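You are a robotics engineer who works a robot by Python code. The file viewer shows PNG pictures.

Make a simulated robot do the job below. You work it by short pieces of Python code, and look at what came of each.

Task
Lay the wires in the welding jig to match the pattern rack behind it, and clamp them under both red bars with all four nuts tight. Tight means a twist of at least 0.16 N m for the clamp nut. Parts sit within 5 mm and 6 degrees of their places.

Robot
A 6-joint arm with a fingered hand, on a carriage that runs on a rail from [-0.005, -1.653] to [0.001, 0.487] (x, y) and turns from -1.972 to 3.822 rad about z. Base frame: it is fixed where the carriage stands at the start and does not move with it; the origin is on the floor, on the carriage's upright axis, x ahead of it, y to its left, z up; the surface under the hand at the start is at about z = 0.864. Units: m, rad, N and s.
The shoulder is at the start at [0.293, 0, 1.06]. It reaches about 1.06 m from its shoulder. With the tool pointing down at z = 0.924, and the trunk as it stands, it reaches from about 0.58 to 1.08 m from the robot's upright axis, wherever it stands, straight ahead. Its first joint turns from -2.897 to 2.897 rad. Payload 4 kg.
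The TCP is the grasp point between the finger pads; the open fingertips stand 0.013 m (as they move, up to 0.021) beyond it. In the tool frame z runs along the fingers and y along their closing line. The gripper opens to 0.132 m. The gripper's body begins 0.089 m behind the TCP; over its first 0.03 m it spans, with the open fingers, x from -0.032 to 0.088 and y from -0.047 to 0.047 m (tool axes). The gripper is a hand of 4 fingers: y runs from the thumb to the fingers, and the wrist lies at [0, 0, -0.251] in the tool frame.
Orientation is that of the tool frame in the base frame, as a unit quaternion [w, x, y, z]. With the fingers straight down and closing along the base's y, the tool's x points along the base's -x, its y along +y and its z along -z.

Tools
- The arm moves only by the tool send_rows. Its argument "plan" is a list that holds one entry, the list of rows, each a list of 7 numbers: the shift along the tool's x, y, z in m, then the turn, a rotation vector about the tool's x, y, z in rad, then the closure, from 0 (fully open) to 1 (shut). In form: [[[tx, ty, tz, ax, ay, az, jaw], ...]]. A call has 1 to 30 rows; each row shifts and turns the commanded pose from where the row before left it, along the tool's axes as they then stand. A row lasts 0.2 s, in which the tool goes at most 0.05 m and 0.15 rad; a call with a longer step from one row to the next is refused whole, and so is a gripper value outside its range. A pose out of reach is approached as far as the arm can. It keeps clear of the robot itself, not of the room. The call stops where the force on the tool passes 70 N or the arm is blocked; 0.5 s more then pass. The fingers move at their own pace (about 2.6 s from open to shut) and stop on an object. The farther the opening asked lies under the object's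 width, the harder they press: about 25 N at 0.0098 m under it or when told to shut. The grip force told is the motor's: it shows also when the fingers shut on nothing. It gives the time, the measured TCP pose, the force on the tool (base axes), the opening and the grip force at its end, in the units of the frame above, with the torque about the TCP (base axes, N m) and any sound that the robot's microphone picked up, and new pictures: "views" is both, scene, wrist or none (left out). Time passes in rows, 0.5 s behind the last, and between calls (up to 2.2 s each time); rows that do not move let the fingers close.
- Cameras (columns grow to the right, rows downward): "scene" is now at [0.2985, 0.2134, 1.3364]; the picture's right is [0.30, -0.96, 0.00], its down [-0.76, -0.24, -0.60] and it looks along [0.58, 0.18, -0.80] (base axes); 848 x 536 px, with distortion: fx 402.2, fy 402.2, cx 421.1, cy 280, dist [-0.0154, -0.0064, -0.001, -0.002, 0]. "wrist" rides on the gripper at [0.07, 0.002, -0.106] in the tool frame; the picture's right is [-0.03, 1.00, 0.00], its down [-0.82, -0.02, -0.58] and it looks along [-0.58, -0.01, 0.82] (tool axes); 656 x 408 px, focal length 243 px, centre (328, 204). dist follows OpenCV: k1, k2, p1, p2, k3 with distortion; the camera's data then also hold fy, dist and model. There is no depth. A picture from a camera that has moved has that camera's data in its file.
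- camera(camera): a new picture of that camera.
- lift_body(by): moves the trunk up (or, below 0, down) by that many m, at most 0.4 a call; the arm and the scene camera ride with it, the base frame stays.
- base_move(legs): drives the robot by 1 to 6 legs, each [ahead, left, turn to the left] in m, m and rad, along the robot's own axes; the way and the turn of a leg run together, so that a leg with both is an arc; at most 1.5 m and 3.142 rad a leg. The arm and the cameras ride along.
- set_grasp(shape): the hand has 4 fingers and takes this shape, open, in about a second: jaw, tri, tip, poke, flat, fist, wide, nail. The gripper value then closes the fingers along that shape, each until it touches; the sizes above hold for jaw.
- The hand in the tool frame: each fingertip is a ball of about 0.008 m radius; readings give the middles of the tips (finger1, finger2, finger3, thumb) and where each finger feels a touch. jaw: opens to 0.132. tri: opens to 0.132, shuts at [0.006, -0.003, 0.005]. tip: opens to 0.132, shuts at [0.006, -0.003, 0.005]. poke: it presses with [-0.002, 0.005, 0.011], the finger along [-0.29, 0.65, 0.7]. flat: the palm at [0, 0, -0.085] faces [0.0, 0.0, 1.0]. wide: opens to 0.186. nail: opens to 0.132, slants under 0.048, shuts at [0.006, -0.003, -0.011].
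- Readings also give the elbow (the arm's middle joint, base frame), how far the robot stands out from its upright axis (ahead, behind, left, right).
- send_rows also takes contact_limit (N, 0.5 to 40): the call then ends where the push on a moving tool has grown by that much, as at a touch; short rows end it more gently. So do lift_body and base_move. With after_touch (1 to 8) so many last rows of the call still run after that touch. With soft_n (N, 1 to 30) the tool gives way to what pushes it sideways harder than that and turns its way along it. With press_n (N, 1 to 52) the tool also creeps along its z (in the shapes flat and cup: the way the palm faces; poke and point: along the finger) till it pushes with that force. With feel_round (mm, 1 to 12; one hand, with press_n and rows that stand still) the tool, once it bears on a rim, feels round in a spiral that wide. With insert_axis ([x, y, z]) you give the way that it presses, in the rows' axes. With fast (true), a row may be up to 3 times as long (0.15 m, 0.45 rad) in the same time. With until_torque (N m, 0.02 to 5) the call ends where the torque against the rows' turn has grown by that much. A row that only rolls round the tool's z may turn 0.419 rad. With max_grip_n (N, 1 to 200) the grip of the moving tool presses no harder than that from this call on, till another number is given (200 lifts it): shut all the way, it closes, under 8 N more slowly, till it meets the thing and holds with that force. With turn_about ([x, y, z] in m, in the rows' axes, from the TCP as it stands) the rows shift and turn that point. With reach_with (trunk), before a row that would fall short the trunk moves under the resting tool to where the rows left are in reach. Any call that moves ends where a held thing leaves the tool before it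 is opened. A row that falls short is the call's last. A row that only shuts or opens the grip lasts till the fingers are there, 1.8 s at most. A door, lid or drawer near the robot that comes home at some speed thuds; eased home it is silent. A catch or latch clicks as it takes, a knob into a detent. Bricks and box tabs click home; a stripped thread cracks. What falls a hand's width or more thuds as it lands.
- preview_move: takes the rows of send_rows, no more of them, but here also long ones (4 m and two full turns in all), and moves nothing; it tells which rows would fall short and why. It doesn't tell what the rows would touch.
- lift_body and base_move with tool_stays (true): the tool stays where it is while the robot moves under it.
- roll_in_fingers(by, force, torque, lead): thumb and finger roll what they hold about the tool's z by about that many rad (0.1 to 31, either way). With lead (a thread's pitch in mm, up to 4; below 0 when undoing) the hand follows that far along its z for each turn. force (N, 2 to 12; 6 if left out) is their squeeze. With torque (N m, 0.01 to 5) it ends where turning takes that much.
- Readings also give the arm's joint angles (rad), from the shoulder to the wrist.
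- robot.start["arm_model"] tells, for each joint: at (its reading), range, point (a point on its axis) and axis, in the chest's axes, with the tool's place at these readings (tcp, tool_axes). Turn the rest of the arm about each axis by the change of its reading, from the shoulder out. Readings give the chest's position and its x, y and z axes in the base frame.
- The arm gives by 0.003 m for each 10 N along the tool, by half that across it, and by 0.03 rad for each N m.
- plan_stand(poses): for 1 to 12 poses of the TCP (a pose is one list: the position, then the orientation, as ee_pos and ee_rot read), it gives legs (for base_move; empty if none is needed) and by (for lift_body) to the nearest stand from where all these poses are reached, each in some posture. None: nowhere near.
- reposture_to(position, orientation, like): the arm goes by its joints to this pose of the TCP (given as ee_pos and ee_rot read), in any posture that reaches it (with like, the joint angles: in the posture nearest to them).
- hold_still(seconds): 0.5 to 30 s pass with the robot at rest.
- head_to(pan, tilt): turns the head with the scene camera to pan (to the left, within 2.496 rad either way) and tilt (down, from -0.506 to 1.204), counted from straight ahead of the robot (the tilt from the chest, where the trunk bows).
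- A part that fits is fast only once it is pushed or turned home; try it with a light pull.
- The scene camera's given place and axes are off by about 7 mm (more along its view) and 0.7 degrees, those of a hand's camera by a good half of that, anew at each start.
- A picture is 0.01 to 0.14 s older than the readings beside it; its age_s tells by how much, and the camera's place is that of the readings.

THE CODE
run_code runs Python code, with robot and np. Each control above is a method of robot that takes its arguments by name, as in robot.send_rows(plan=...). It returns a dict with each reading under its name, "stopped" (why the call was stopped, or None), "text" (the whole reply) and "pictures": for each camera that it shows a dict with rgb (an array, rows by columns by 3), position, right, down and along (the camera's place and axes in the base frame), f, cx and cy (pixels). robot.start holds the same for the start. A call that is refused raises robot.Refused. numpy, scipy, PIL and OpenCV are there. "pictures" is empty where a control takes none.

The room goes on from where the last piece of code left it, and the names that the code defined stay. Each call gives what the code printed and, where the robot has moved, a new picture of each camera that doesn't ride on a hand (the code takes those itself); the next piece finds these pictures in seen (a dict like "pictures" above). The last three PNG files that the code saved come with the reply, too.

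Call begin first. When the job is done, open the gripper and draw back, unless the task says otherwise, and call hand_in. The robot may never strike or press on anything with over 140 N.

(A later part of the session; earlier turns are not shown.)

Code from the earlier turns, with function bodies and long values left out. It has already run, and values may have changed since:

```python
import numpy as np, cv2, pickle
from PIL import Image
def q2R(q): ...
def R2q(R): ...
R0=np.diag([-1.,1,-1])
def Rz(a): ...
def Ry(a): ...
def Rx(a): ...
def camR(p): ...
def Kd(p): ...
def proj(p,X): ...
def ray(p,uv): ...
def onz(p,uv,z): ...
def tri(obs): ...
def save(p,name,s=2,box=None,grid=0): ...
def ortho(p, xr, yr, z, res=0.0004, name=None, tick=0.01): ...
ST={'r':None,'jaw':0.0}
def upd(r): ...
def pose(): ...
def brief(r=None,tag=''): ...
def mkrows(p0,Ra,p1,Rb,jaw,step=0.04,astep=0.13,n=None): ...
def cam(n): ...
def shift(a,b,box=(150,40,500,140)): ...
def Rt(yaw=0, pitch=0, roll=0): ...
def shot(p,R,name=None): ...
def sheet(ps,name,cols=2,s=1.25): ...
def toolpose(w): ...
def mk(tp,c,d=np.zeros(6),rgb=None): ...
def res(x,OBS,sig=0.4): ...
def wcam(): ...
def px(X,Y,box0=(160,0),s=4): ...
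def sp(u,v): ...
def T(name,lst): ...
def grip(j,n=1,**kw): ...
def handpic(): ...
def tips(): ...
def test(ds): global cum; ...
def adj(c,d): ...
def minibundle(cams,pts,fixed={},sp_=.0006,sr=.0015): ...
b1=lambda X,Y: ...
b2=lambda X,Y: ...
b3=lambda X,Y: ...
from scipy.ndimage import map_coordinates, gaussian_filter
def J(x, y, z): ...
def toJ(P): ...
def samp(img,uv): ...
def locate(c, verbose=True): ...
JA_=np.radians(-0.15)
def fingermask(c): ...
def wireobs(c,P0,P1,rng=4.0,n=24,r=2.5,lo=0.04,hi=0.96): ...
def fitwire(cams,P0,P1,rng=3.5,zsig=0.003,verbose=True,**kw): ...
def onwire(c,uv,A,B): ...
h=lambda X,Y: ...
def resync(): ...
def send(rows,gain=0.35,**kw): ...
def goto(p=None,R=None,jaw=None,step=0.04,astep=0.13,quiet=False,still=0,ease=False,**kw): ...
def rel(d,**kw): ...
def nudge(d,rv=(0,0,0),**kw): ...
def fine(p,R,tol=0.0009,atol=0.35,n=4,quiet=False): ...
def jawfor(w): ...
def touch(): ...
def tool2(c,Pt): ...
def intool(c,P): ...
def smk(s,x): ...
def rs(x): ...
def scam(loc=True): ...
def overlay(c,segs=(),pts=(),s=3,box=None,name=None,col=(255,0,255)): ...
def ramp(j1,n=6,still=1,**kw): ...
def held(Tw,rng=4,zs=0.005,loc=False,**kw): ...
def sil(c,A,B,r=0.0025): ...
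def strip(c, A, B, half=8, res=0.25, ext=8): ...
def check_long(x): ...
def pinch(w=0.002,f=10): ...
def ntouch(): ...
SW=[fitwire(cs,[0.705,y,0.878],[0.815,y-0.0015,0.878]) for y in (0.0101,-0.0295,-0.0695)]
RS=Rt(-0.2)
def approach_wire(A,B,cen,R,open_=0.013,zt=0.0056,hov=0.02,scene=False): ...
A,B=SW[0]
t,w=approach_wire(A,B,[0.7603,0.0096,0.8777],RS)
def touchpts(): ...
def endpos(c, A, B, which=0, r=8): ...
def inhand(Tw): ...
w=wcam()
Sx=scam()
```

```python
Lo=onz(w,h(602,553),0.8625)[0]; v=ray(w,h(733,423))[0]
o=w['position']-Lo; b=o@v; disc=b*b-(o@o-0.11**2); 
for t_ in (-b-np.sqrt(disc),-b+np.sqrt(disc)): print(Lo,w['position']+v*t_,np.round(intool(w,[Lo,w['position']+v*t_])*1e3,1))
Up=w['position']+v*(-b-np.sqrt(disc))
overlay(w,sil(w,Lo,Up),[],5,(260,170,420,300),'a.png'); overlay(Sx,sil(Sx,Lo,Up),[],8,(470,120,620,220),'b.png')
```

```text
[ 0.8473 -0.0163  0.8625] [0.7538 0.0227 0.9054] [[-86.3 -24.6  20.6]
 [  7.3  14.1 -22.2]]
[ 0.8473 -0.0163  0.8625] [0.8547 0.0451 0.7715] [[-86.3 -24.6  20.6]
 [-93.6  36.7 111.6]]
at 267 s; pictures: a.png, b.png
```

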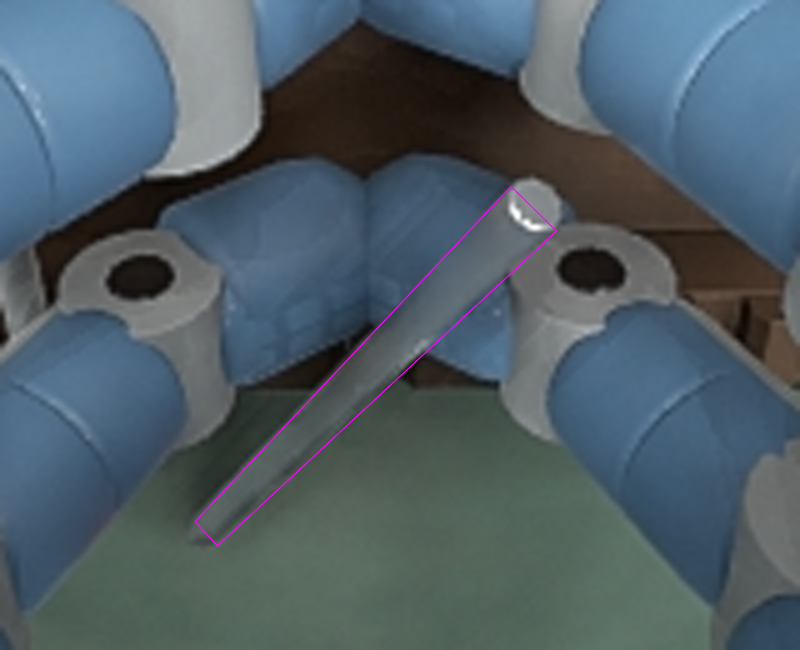

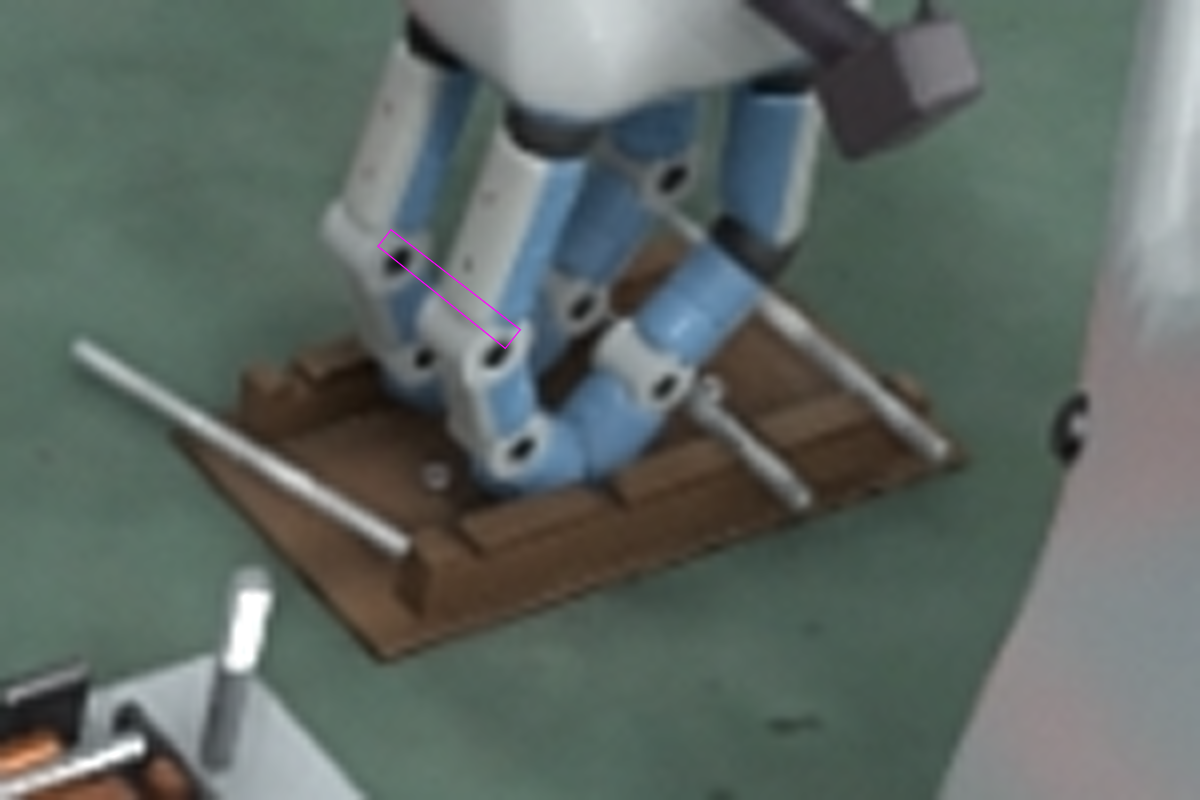

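```python
ims=[]
for wd in (0.006,0.014,0.022):
    grip(jawfor(wd),2); w=wcam(); ims.append(save(w,None,2.5,(220,80,440,320))); print(tips(),touch())
Image.fromarray(np.hstack(ims)).save('a.png')
```

```text
gapA 5.9 gapB 5.4 midA 0.3 midB 0.6 z [5.1 5.  4.9 5. ] []
gapA 14.5 gapB 13.6 midA -0.3 midB 0.2 z [4.5 5.2 5.  5.2] []
gapA 21.6 gapB 21.8 midA -0.3 midB -0.1 z [5.4 5.  5.  6.3] []
at 269 s; pictures: scene, a.png
```

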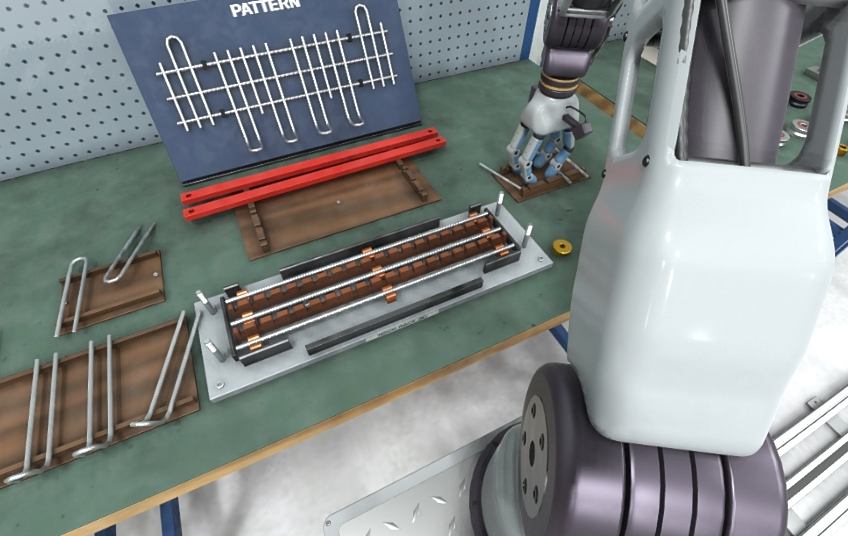

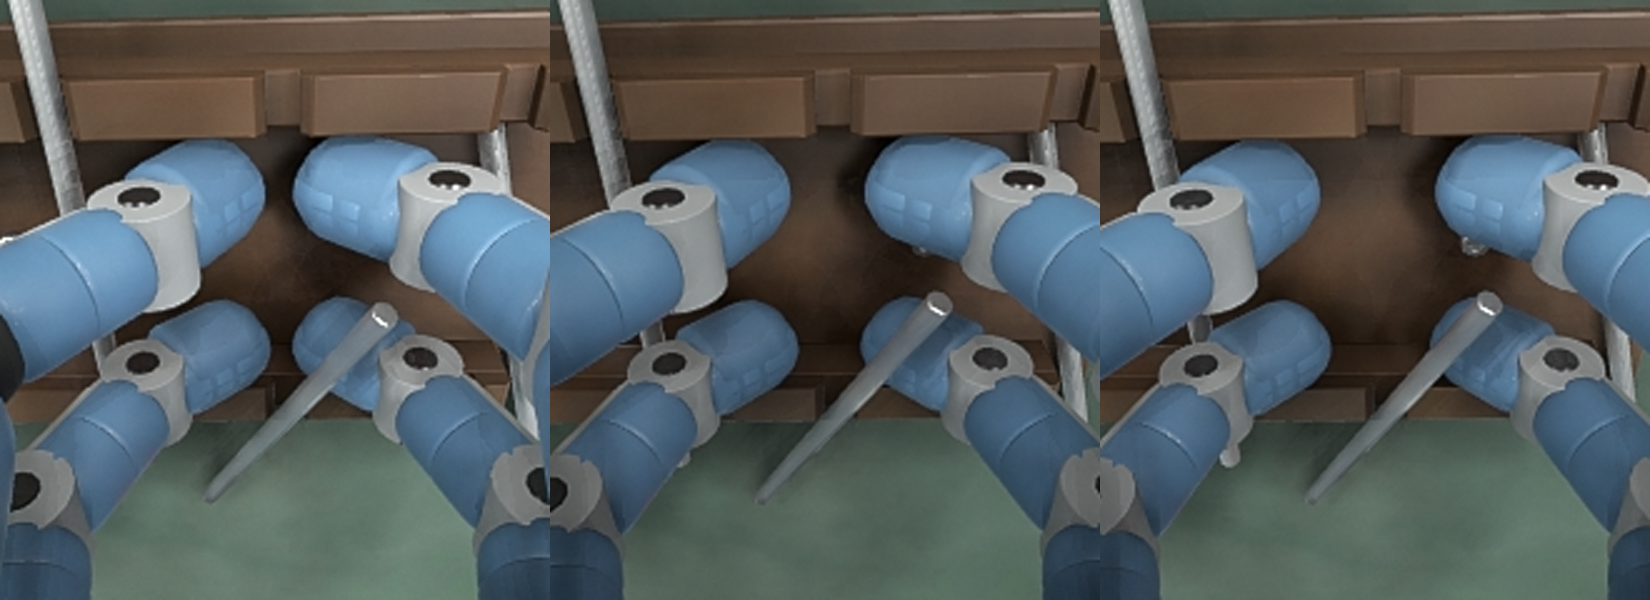

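```python
rel([0,0.004,0.006],jaw=jawfor(0.028),step=0.003,quiet=True)
rel([-0.004,0.001,0.012],step=0.004,quiet=True)
rel([0,0,0.05],step=0.012,still=1)
w=wcam(); save(w,'a.png',2)
```

```text
pos [0.7566 0.0145 0.9522] rv [ 0.1  0.  -0.2] F [-0.2, 0.6, -0.2] T [-0.03, 0.0, 0.01] w 0.0273 g 0.2 stop None
at 273 s; pictures: scene, a.png
```

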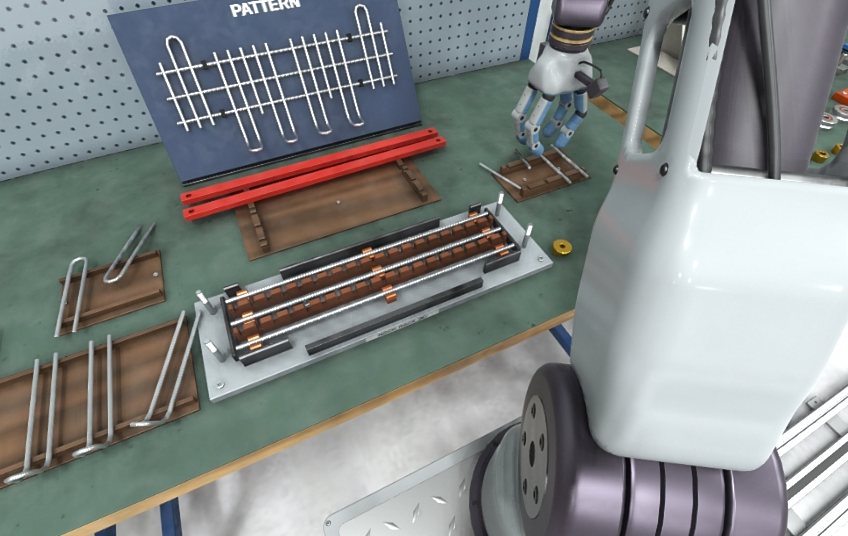

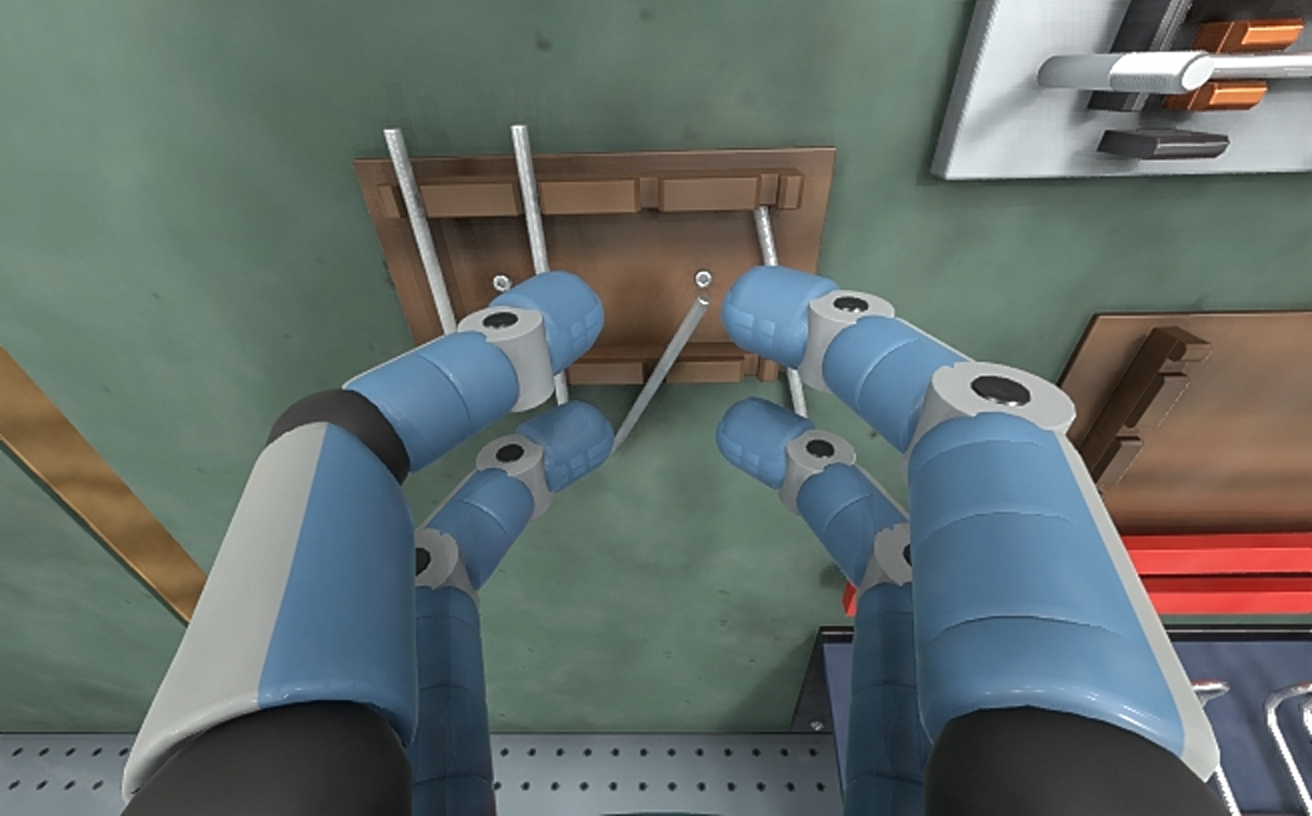

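```python
rel([0,-0.045,0.0],quiet=True)
for f in (3,):
    for wd in (0.0045,0.0035,0.003,0.0025,0.002,0.001,0.0):
        grip(jawfor(0.011),2); t0=ST['r']['t']
        grip(jawfor(wd),1,max_grip_n=f); s1=tips(); g1=ST['r']['grasp_force']; t1=ST['r']['t']
        grip(jawfor(wd),5); print(f,wd,'dt %.1f'%(t1-t0),g1,s1[:22],'| later',ST['r']['grasp_force'],ST['r']['gripper_width'],tips())
grip(jawfor(0.013),2)
```

```text
3 0.0045 dt 1.0 0.1 gapA 2.3 gapB 3.9 midA | later 0.1 0.0036 gapA 3.8 gapB 4.6 midA 0.4 midB 0.0 z [5.1 5.5 5.3 6. ]
3 0.0035 dt 0.8 0.1 gapA 2.7 gapB 0.8 midA | later 0.0 0.0039 gapA 4.9 gapB 2.6 midA 0.1 midB -0.8 z [5.7 6.1 4.5 4.3]
3 0.003 dt 1.4 0.0 gapA 1.4 gapB 2.8 midA | later 0.0 0.002 gapA 1.8 gapB 2.8 midA 0.8 midB -0.2 z [5.1 5.5 5.1 5.4]
3 0.0025 dt 1.0 3.2 gapA -2.7 gapB -2.2 mi | later 3.0 0.0001 gapA -3.7 gapB -3.9 midA 2.2 midB 0.4 z [5.3 5.2 5.3 4.6]
3 0.002 dt 1.2 3.6 gapA -4.3 gapB -3.1 mi | later 3.5 0.0 gapA -4.3 gapB -3.1 midA 0.6 midB -0.9 z [5.5 5.6 5.8 6.1]
3 0.001 dt 1.0 2.4 gapA -4.4 gapB -3.6 mi | later 3.4 0.0001 gapA -4.4 gapB -4.6 midA 0.7 midB -0.1 z [5.6 6.2 5.7 6.4]
3 0.0 dt 1.2 2.7 gapA -4.9 gapB -4.1 mi | later 3.1 0.0 gapA -4.9 gapB -4.1 midA -0.8 midB -0.9 z [6.  4.5 4.5 5.4]
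at 298 s; pictures: scene
```

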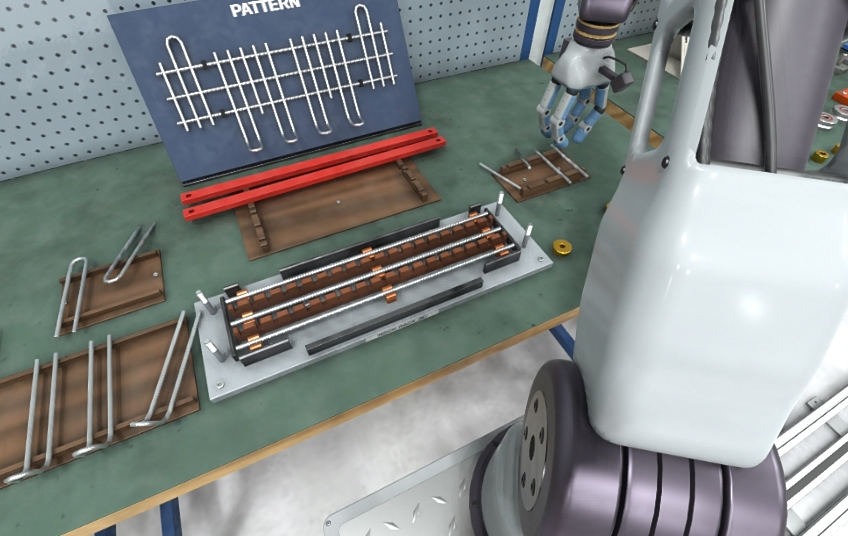

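```python
A,B=SW[2]; t,w=approach_wire(A,B,[0.7603,-0.0706,0.8777],RS,zt=0.0052)
if abs(t[:,1].mean())<0.0013 and abs(t[:,2].mean()-0.0052)<0.0009:
    grip(jawfor(0.0075),1,max_grip_n=3); print(tips(),touch())
    grip(jawfor(0.0032),3,max_grip_n=3); brief(); print(tips(),touch())
w=wcam(); save(w,'a.png',3,(200,30,460,300))
```

```text
wire [ 0.705  -0.0694  0.8779] [ 0.815  -0.0696  0.8774] n [24] res 0.02
hover [[54.7, -0.7, 24.6], [-55.3, -0.8, 25.1]] gapA 13.5 gapB 13.5 midA -1.4 midB 0.1 z [4.8 4.9 5.1 6.5]
 pos [ 0.76   -0.069   0.8828] rv [0. 0. 0.] F [0.5, 0.3, 0.4] T [0.01, 0.0, 0.01] w 0.0121 g 0.0 stop None
fine3 pos [ 0.7609 -0.0709  0.8832] rv [-0.2  0.  -0.1] F [0.3, 0.1, 0.6] T [0.0, 0.02, -0.02] w 0.0121 g 0.0 stop None
wire [ 0.705  -0.0697  0.8779] [ 0.815  -0.0699  0.8774] n [19] res 0.06
at [[55.7, 0.9, 5.7], [-54.3, 0.9, 6.2]] gapA 13.5 gapB 13.5 midA -1.4 midB 0.1 z [4.8 4.9 5.1 6.5] []
gapA 4.8 gapB 4.2 midA -0.4 midB 0.3 z [3.7 3.6 3.9 4.2] ['touch: [-, [-0.018, 0.0026, 0.005], -, -]']
 pos [ 0.7608 -0.0707  0.8831] rv [-0.1  0.1 -0.1] F [0.2, 0.5, 1.5] T [-0.03, -0.02, 0.04] w 0.0063 g 3.1 stop None
gapA 2.0 gapB 2.4 midA -0.3 midB -0.1 z [3.6 3.5 3.4 4.9] ['touch: [[0.0185, 0.0022, 0.0048], [-0.0183, 0.0023, 0.0043], [-0.0184, -0.0034, 0.0048], [0.0181, -0.0022, 0.0046]]']
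at 306 s; pictures: scene, a.png
```

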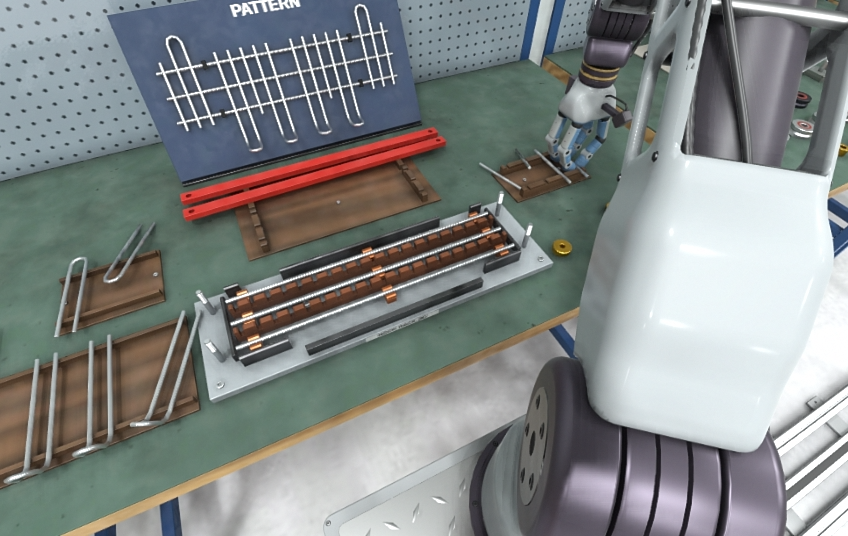

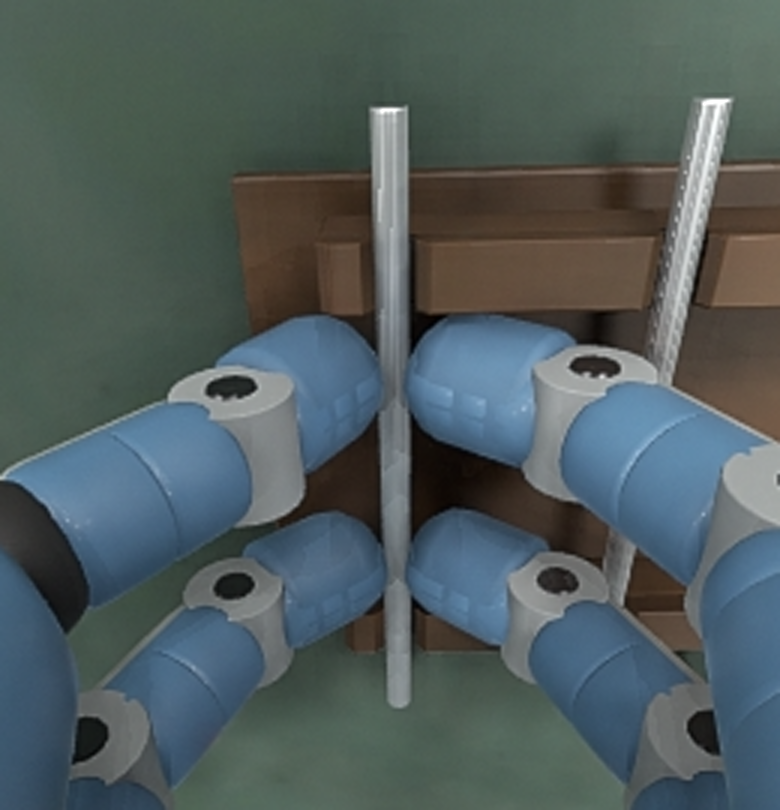

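```python
rel([0,0,0.006],step=0.003); print(tips(),touch())
for i in range(3):
    upd(robot.hold_still(seconds=2)); print(tips(),touch())
```

```text
pos [ 0.7615 -0.0704  0.8887] rv [-0.1  0.1 -0.1] F [-0.4, 0.3, -0.8] T [-0.01, -0.01, 0.02] w 0.0074 g 3.0 stop None
gapA 1.6 gapB 2.4 midA -0.1 midB -0.1 z [3.6 3.5 3.4 4. ] ['touch: [[0.0191, 0.0028, 0.0045], [-0.0178, 0.0014, 0.0051], [-0.0181, -0.0027, 0.0055], [0.0177, -0.0013, 0.0058]]']
gapA 1.6 gapB 2.4 midA -0.1 midB -0.1 z [3.6 3.5 3.4 4. ] ['touch: [[0.0178, 0.002, 0.0049], [-0.0185, 0.0016, 0.0054], [-0.0177, -0.0032, 0.0046], [0.0182, -0.0016, 0.0047]]']
gapA 1.6 gapB 2.4 midA -0.1 midB -0.1 z [3.6 3.5 3.4 4. ] ['touch: [[0.0181, 0.0032, 0.0053], [-0.0181, 0.0018, 0.0051], [-0.0179, -0.0032, 0.0045], [0.0182, -0.0025, 0.0057]]']
gapA 1.6 gapB 2.4 midA -0.1 midB -0.1 z [3.6 3.5 3.4 4. ] ['touch: [[0.018, 0.0013, 0.0058], [-0.0179, 0.002, 0.0053], [-0.0179, -0.0029, 0.0042], [0.0175, -0.0031, 0.004]]']
at 314 s; pictures: scene
```

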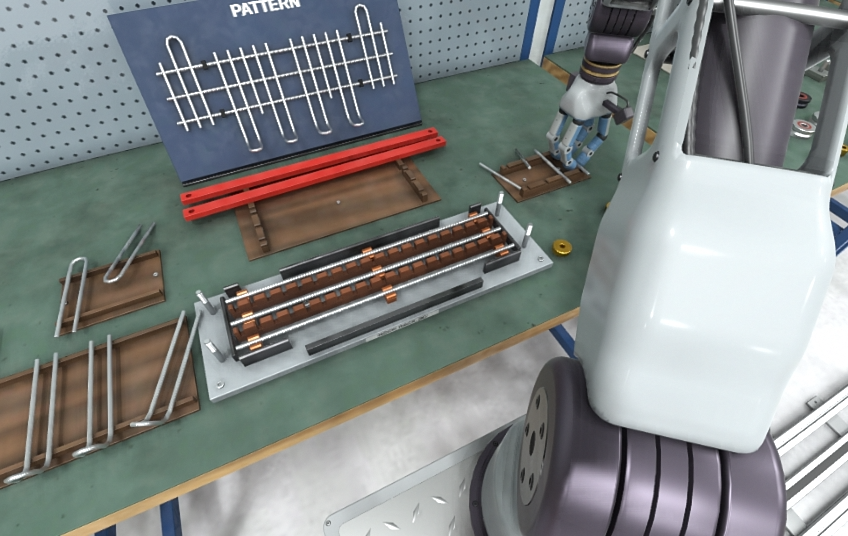

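```python
rel([0,0,0.064],step=0.01,ease=True,quiet=True); print(touch())
Tw,w0=inhand(t)
def cross_pose(Tw,yj,zw,xc=0.0):
    # tool pose that puts the held wire (near end, far end in the tool) along slot yj, centre at xc, height zw
    d=Tw[1]-Tw[0]; ang=np.arctan2(d[1],-d[0])   # wire direction relative to base x at yaw 0
    R=Rz(JA_-ang)@R0; m=(Tw[0]+Tw[1])/2
    return J(xc,yj,zw)-R@m,R
def check_cross(Tw,segs,ref=(0,0),name='a.png',box=(200,20,460,300)):
    w=locate(wcam()); P=toJ(tool2(w,Tw)); print('held in jig',np.round(P,1).tolist())
    z=P[:,2].mean()*1e-3
    ss=[]
    for (x0,x1,y) in segs: ss+=sil(w,J(x0,y,z),J(x1,y,z))
    overlay(w,ss,[],4,box,name); return w,P
p,R=cross_pose(Tw,-198,0.9065)
goto(p+[0,0,0.042],R,step=0.025,ease=True,quiet=True); print(touch())
goto(p+[0,0,0.006],R,step=0.01,ease=True,quiet=True)
goto(p,R,step=0.003,contact_limit=3); print(touch())
w,P=check_cross(Tw,[(-55,55,-198)])
```

```text
['touch: [[0.0186, 0.0017, 0.0045], [-0.0187, 0.0014, 0.0046], [-0.0193, -0.0027, 0.0054], [0.0182, -0.0025, 0.0048]]']
in hand [[55.7, 0.9, 4.8], [-54.3, -0.9, 4.8]] step 148
['touch: [[0.0184, 0.0025, 0.0054], [-0.0178, 0.0028, 0.0057], [-0.0195, -0.0034, 0.0047], [0.0187, -0.0031, 0.0045]]']
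 pos [0.6571 0.1672 0.9112] rv [ 0.1 -0.2  0.8] F [0.8, 0.1, 0.0] T [0.02, 0.0, -0.03] w 0.0074 g 3.2 stop None
['touch: [[0.0186, 0.0013, 0.0049], [-0.0176, 0.0018, 0.0044], [-0.0189, -0.0026, 0.005], [0.0183, -0.0032, 0.0047]]']
locate n 34 d [-0.85 -0.19  0.12] [-0.01 -0.    0.03] rms mm 0.18
held in jig [[-54.8, -198.1, 905.8], [55.2, -198.0, 906.3]]
at 323 s; pictures: scene, a.png
```

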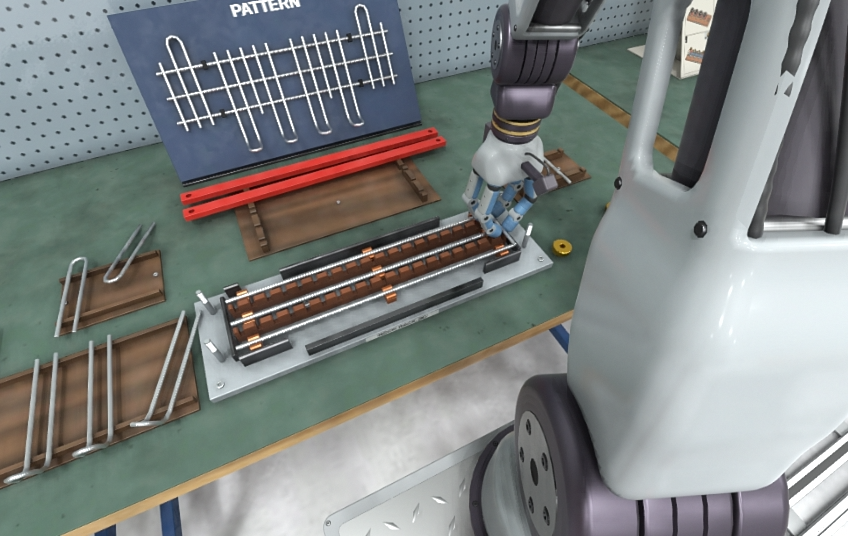

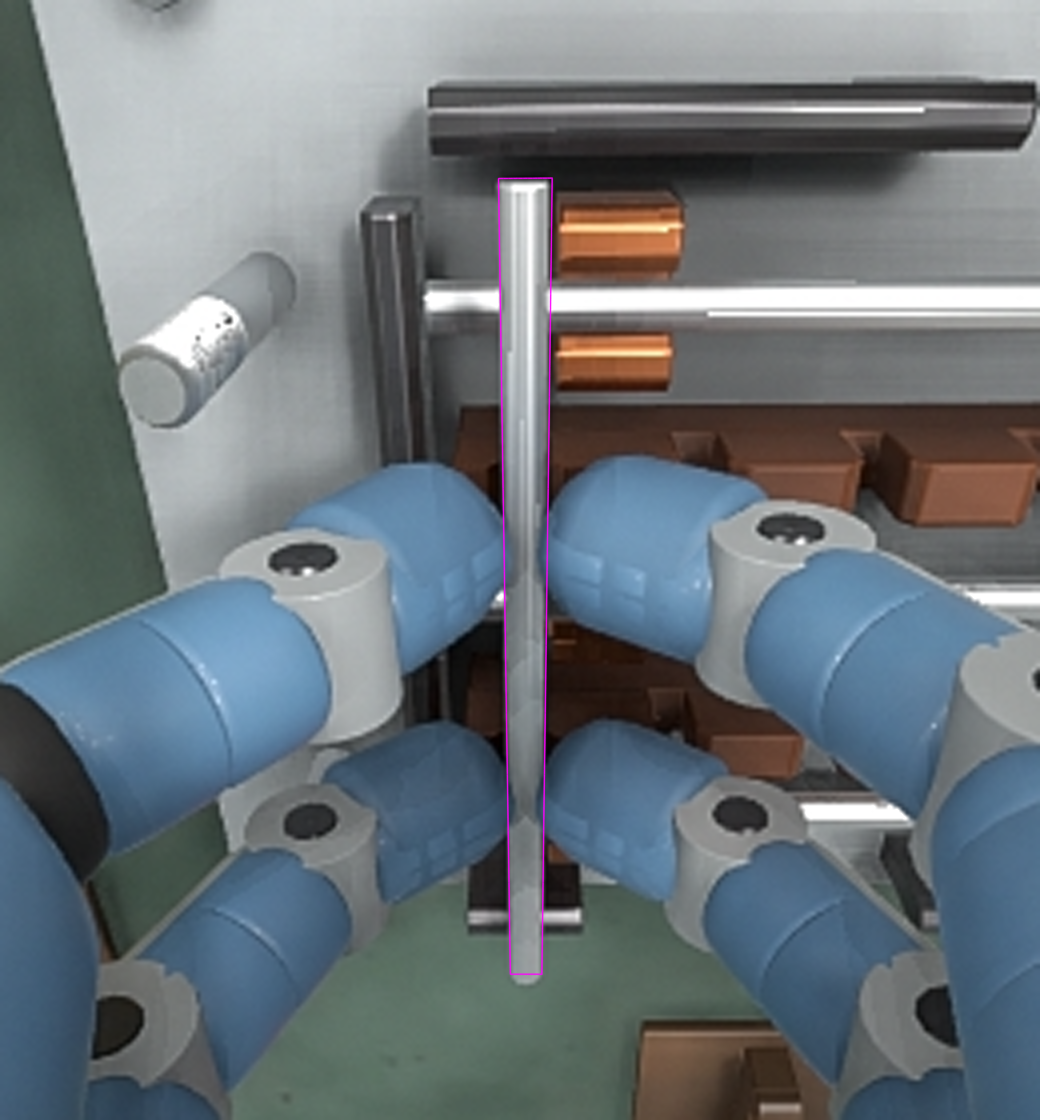

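```python
grip(jawfor(0.012),2); print(tips(),touch())
rel([0,0,0.03],quiet=True)
goto(J(20,-198,0.96),None,jaw=0.5,still=3,quiet=True)
w=locate(wcam()); overlay(w,sil(w,J(-55,-198,.889),J(55,-198,.889)),[],5,(220,10,480,220),'a.png')
```

```text
gapA 10.8 gapB 10.5 midA -0.3 midB -0.3 z [4.4 4.8 4.8 5.1] []
locate n 104 d [-0.86 -1.12 -0.19] [-0.02 -0.01  0.04] rms mm 0.13
at 326 s; pictures: scene, a.png
```

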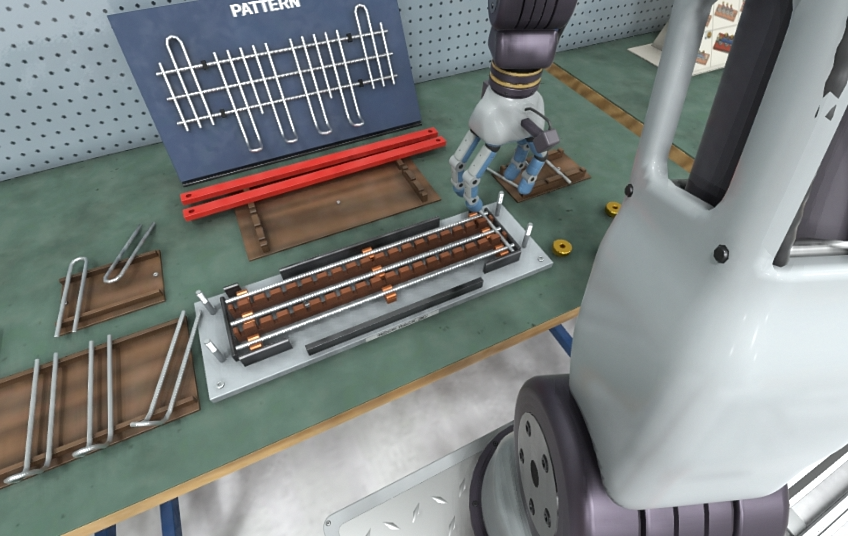

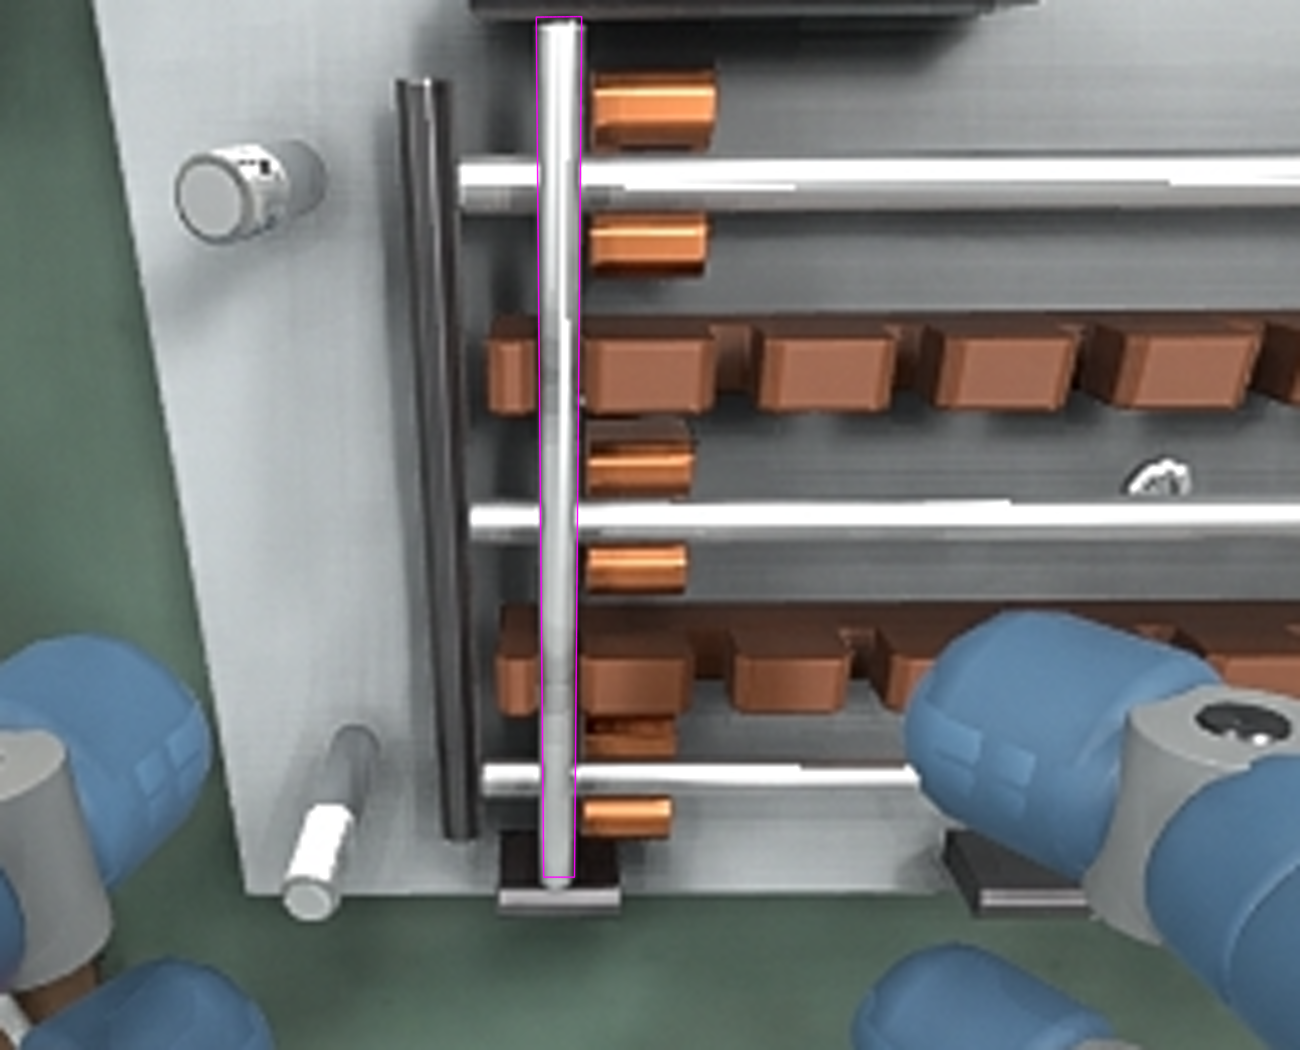

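```python
def pick_short(A,B,cen,R):
    t,w=approach_wire(A,B,cen,R,open_=0.0125,zt=0.0050)
    if t is None: return None,w
    for i in range(4):
        e=np.array([0,t[:,1].mean(),t[:,2].mean()-0.0052])
        if abs(e[1])<0.0011 and abs(e[2])<0.0008: break
        nudge(pose()[1]@e,quiet=True); w=wcam(); a,b=fitwire([w],A,B,zsig=0.0001,verbose=False); t=intool(w,[a,b]); print('again',np.round(t*1e3,1).tolist())
    grip(jawfor(0.0085),1,max_grip_n=3); print(tips(),touch())
    grip(jawfor(0.0032),3,max_grip_n=3); brief(); print(tips(),touch())
    return t,wcam()
t,w=pick_short(*SW[1],[0.7603,-0.0303,0.8777],RS); save(w,'a.png',3,(200,30,460,300))
```

```text
wire [ 0.705  -0.0297  0.8776] [ 0.815  -0.0301  0.8776] n [23] res 0.04
hover [[55.0, 0.3, 25.3], [-55.0, 0.0, 25.2]] gapA 12.8 gapB 12.8 midA 0.9 midB -0.5 z [5.  5.1 5.  6.2]
 pos [ 0.7602 -0.0304  0.8839] rv [ 0.  -0.1 -0.1] F [-0.2, 0.0, 0.0] T [0.01, -0.02, 0.04] w 0.0119 g 0.0 stop None
fine5 pos [ 0.7594 -0.0313  0.8822] rv [-0.1  0.1 -0.1] F [-0.5, -0.5, 0.1] T [-0.02, -0.03, 0.0] w 0.0119 g 0.1 stop None
wire [ 0.705  -0.03    0.8776] [ 0.815  -0.0304  0.8776] n [20] res 0.05
at [[54.6, 0.0, 4.7], [-55.4, -0.2, 4.6]] gapA 12.8 gapB 12.8 midA 0.9 midB -0.5 z [5.  5.1 5.  6.2] []
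gapA 5.6 gapB 3.6 midA -0.3 midB -0.7 z [3.3 4.  4.5 5.8] ['touch: [-, [-0.0181, 0.0021, 0.0037], [-0.0179, -0.0032, 0.004], -]']
 pos [ 0.7594 -0.0313  0.8822] rv [-0.1  0.1 -0.1] F [-0.2, 0.4, 0.0] T [0.0, 0.0, 0.02] w 0.0035 g 0.0 stop None
gapA 3.5 gapB 5.5 midA 0.6 midB 0.1 z [5.6 5.5 5.1 4.6] []
at 335 s; pictures: scene, a.png
```

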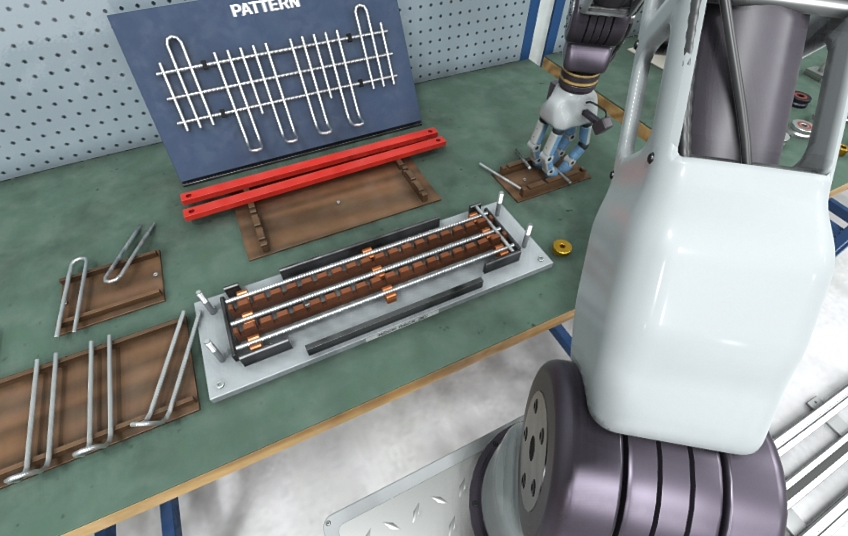

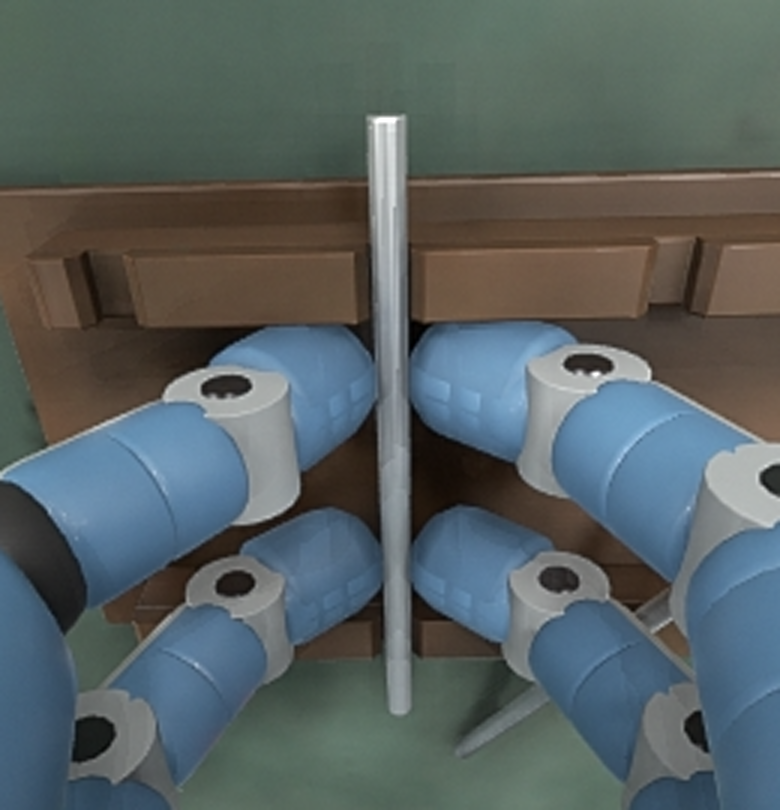

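```python
def inhand2(Tw,L=0.110):
    # height in the hand from the apparent length
    w=wcam(); best=None
    Tw=np.array(Tw,float)
    for it in range(3):
        P=tool2(w,Tw); A,B=fitwire([w],P[0],P[1],zsig=0.00001,verbose=False)
        E0,g0=endpos(w,A,B,0); E1,g1=endpos(w,A,B,1,r=12)
        v=E1-w['position']; tanv=np.hypot(v[0],v[1])/abs(v[2]); E1=E1-(B-A)/np.linalg.norm(B-A)*0.0025*tanv*0.8
        k=L/np.linalg.norm(E1-E0); Tw=intool(w,[w['position']+(E0-w['position'])*k,w['position']+(E1-w['position'])*k])
    print('in hand',np.round(Tw*1e3,1).tolist(),round(g0),round(g1)); return Tw,w
t2=t.copy(); t2[:,2]=0
Tw,w=inhand2(t2)
rel([0,0,0.008],step=0.003); print(tips(),touch())
Tw,w=inhand2(Tw)
overlay(w,sil(w,*tool2(w,Tw)),[],3,(200,30,460,300),'a.png')
```

```text
in hand [[54.6, 0.7, 3.9], [-55.4, -0.1, 3.9]] 151 32
 pos [ 0.7614 -0.029   0.8912] rv [-0.1  0.1 -0.1] F [0.6, -0.1, -0.5] T [0.0, 0.01, -0.01] w 0.0042 g 0.0 stop None
gapA 3.2 gapB 5.5 midA 0.4 midB 0.1 z [4.8 5.5 5.1 4.6] []
in hand [[54.9, 0.8, 3.6], [-55.1, -0.1, 3.6]] 153 27
at 337 s; pictures: scene, a.png
```

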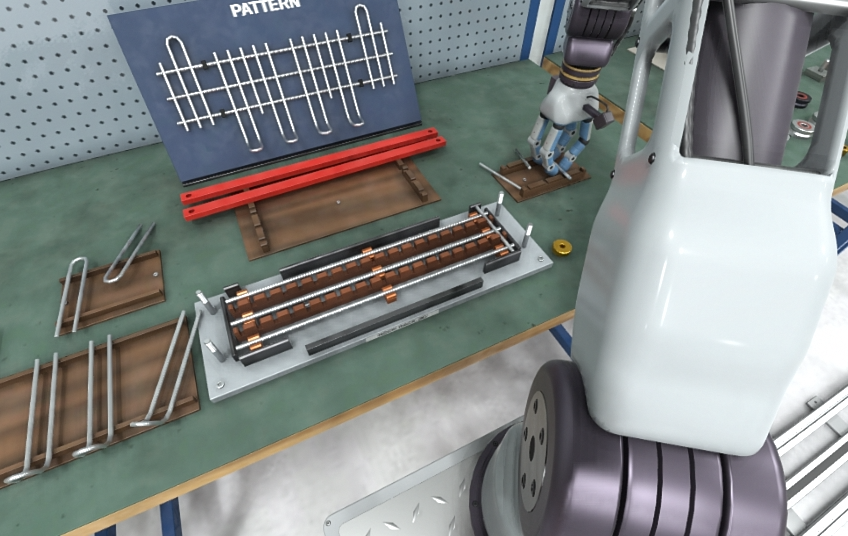

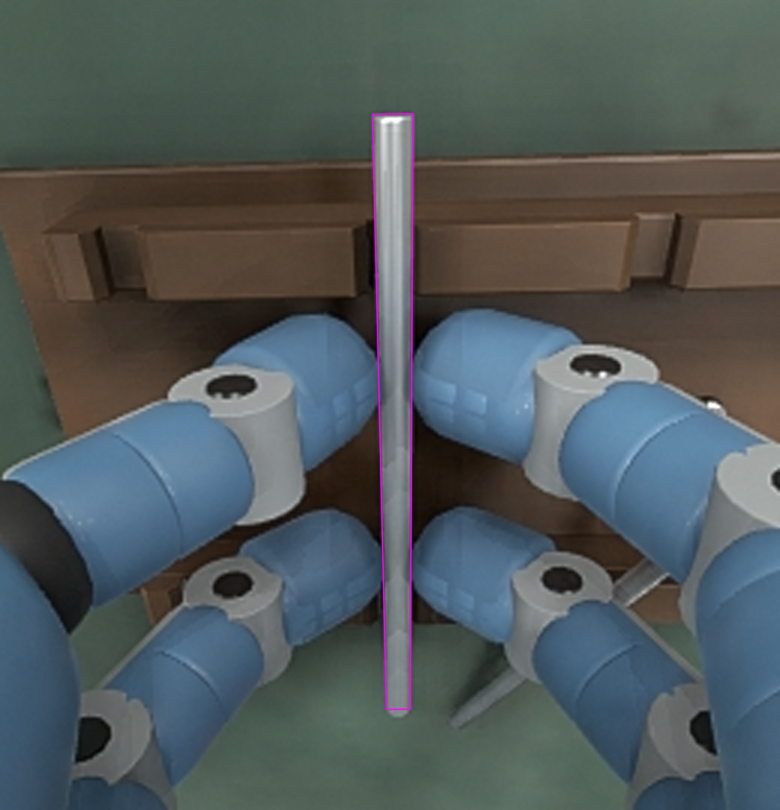

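```python
rel([0,-0.0008,-0.006],step=0.003)
grip(1.0,3,max_grip_n=2); brief(); print(tips(),touch())
Tw,w=inhand2(Tw)
overlay(w,sil(w,*tool2(w,Tw)),[],3,(200,30,460,300),'a.png')
```

```text
pos [ 0.7616 -0.0302  0.8836] rv [-0.1  0.1 -0.1] F [0.7, 0.1, 0.3] T [0.02, 0.0, 0.01] w 0.0042 g 0.0 stop None
 pos [ 0.7616 -0.0303  0.8839] rv [-0.1  0.1 -0.1] F [-0.2, 0.2, -0.4] T [-0.06, 0.02, 0.0] w 0.0 g 2.0 stop None
gapA 3.9 gapB 2.3 midA 0.7 midB 0.0 z [6.3 4.5 5.4 5.9] ['touch: [[0.0189, 0.003, 0.0034], [-0.018, 0.0016, 0.0034], [-0.0187, -0.0012, 0.0039], [0.0176, -0.002, 0.0039]]']
in hand [[54.6, 1.7, 3.8], [-55.4, -0.5, 3.8]] 157 30
at 338 s; pictures: scene, a.png
```

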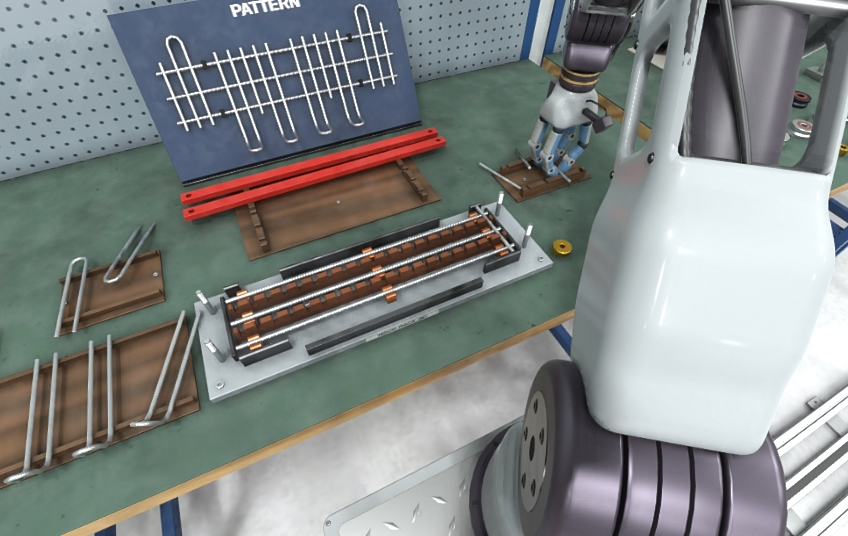

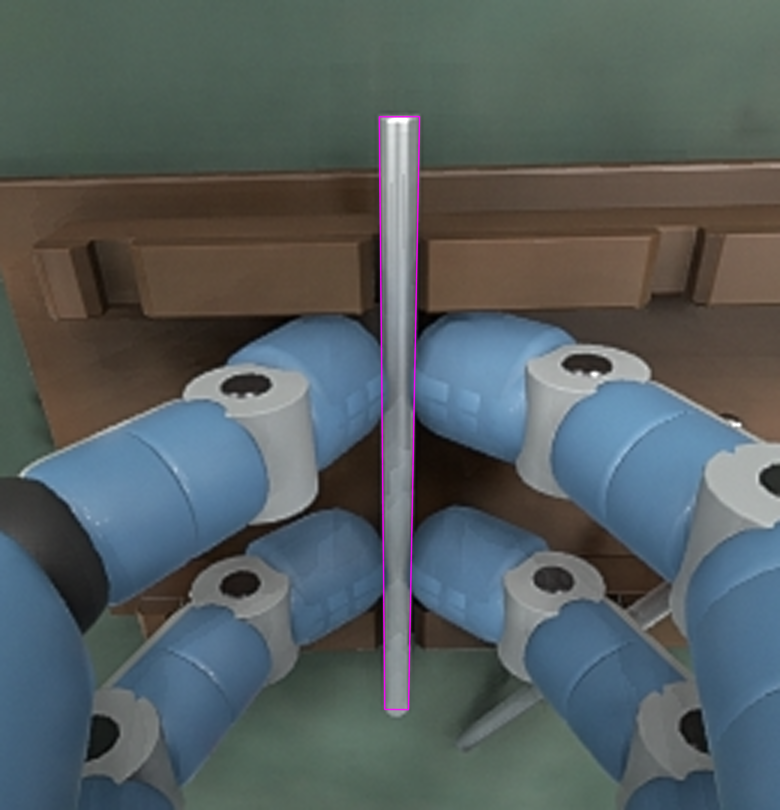

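```python
rel([0,0,0.068],step=0.01,ease=True,quiet=True); print(touch())
Tw,w=inhand2(Tw)
upd(robot.head_to(pan=-0.1,tilt=0.95))
def bring_short(Tw,yj):
    p,R=cross_pose(Tw,yj,0.9065+0.005-Tw[:,2].mean())
    goto(p+[0,0,0.042],R,step=0.03,ease=True,quiet=True); print(touch())
    goto(p+[0,0,0.006],R,step=0.01,ease=True,quiet=True)
    goto(p,R,step=0.003,contact_limit=3); print(touch())
    return check_cross(Tw,[(-55,55,yj)])
w,P=bring_short(Tw,198)
```

```text
['touch: [[0.019, 0.003, 0.0045], [-0.018, 0.0014, 0.0043], [-0.0193, -0.0024, 0.0038], [0.018, -0.0012, 0.0044]]']
in hand [[54.6, 1.9, 3.9], [-55.4, -0.6, 3.9]] 158 35
['touch: [[0.0194, 0.003, 0.0046], [-0.0176, 0.0016, 0.0045], [-0.0189, -0.0022, 0.0041], [0.0183, -0.0027, 0.0044]]']
 pos [0.6576 0.5612 0.9113] rv [-0.2 -0.2  1.3] F [-0.3, 0.0, 0.1] T [-0.01, 0.0, -0.02] w 0.0001 g 2.0 stop None
['touch: [[0.0195, 0.0052, 0.0074], [-0.0187, 0.0011, 0.0036], [-0.019, -0.0023, 0.0042], [0.0171, -0.0006, 0.0041]]']
locate n 32 d [ 0.04  0.15 -0.3 ] [ 0.01  0.   -0.  ] rms mm 0.10
held in jig [[-54.1, 197.4, 906.8], [55.9, 197.8, 907.3]]
at 352 s; pictures: scene, a.png
```

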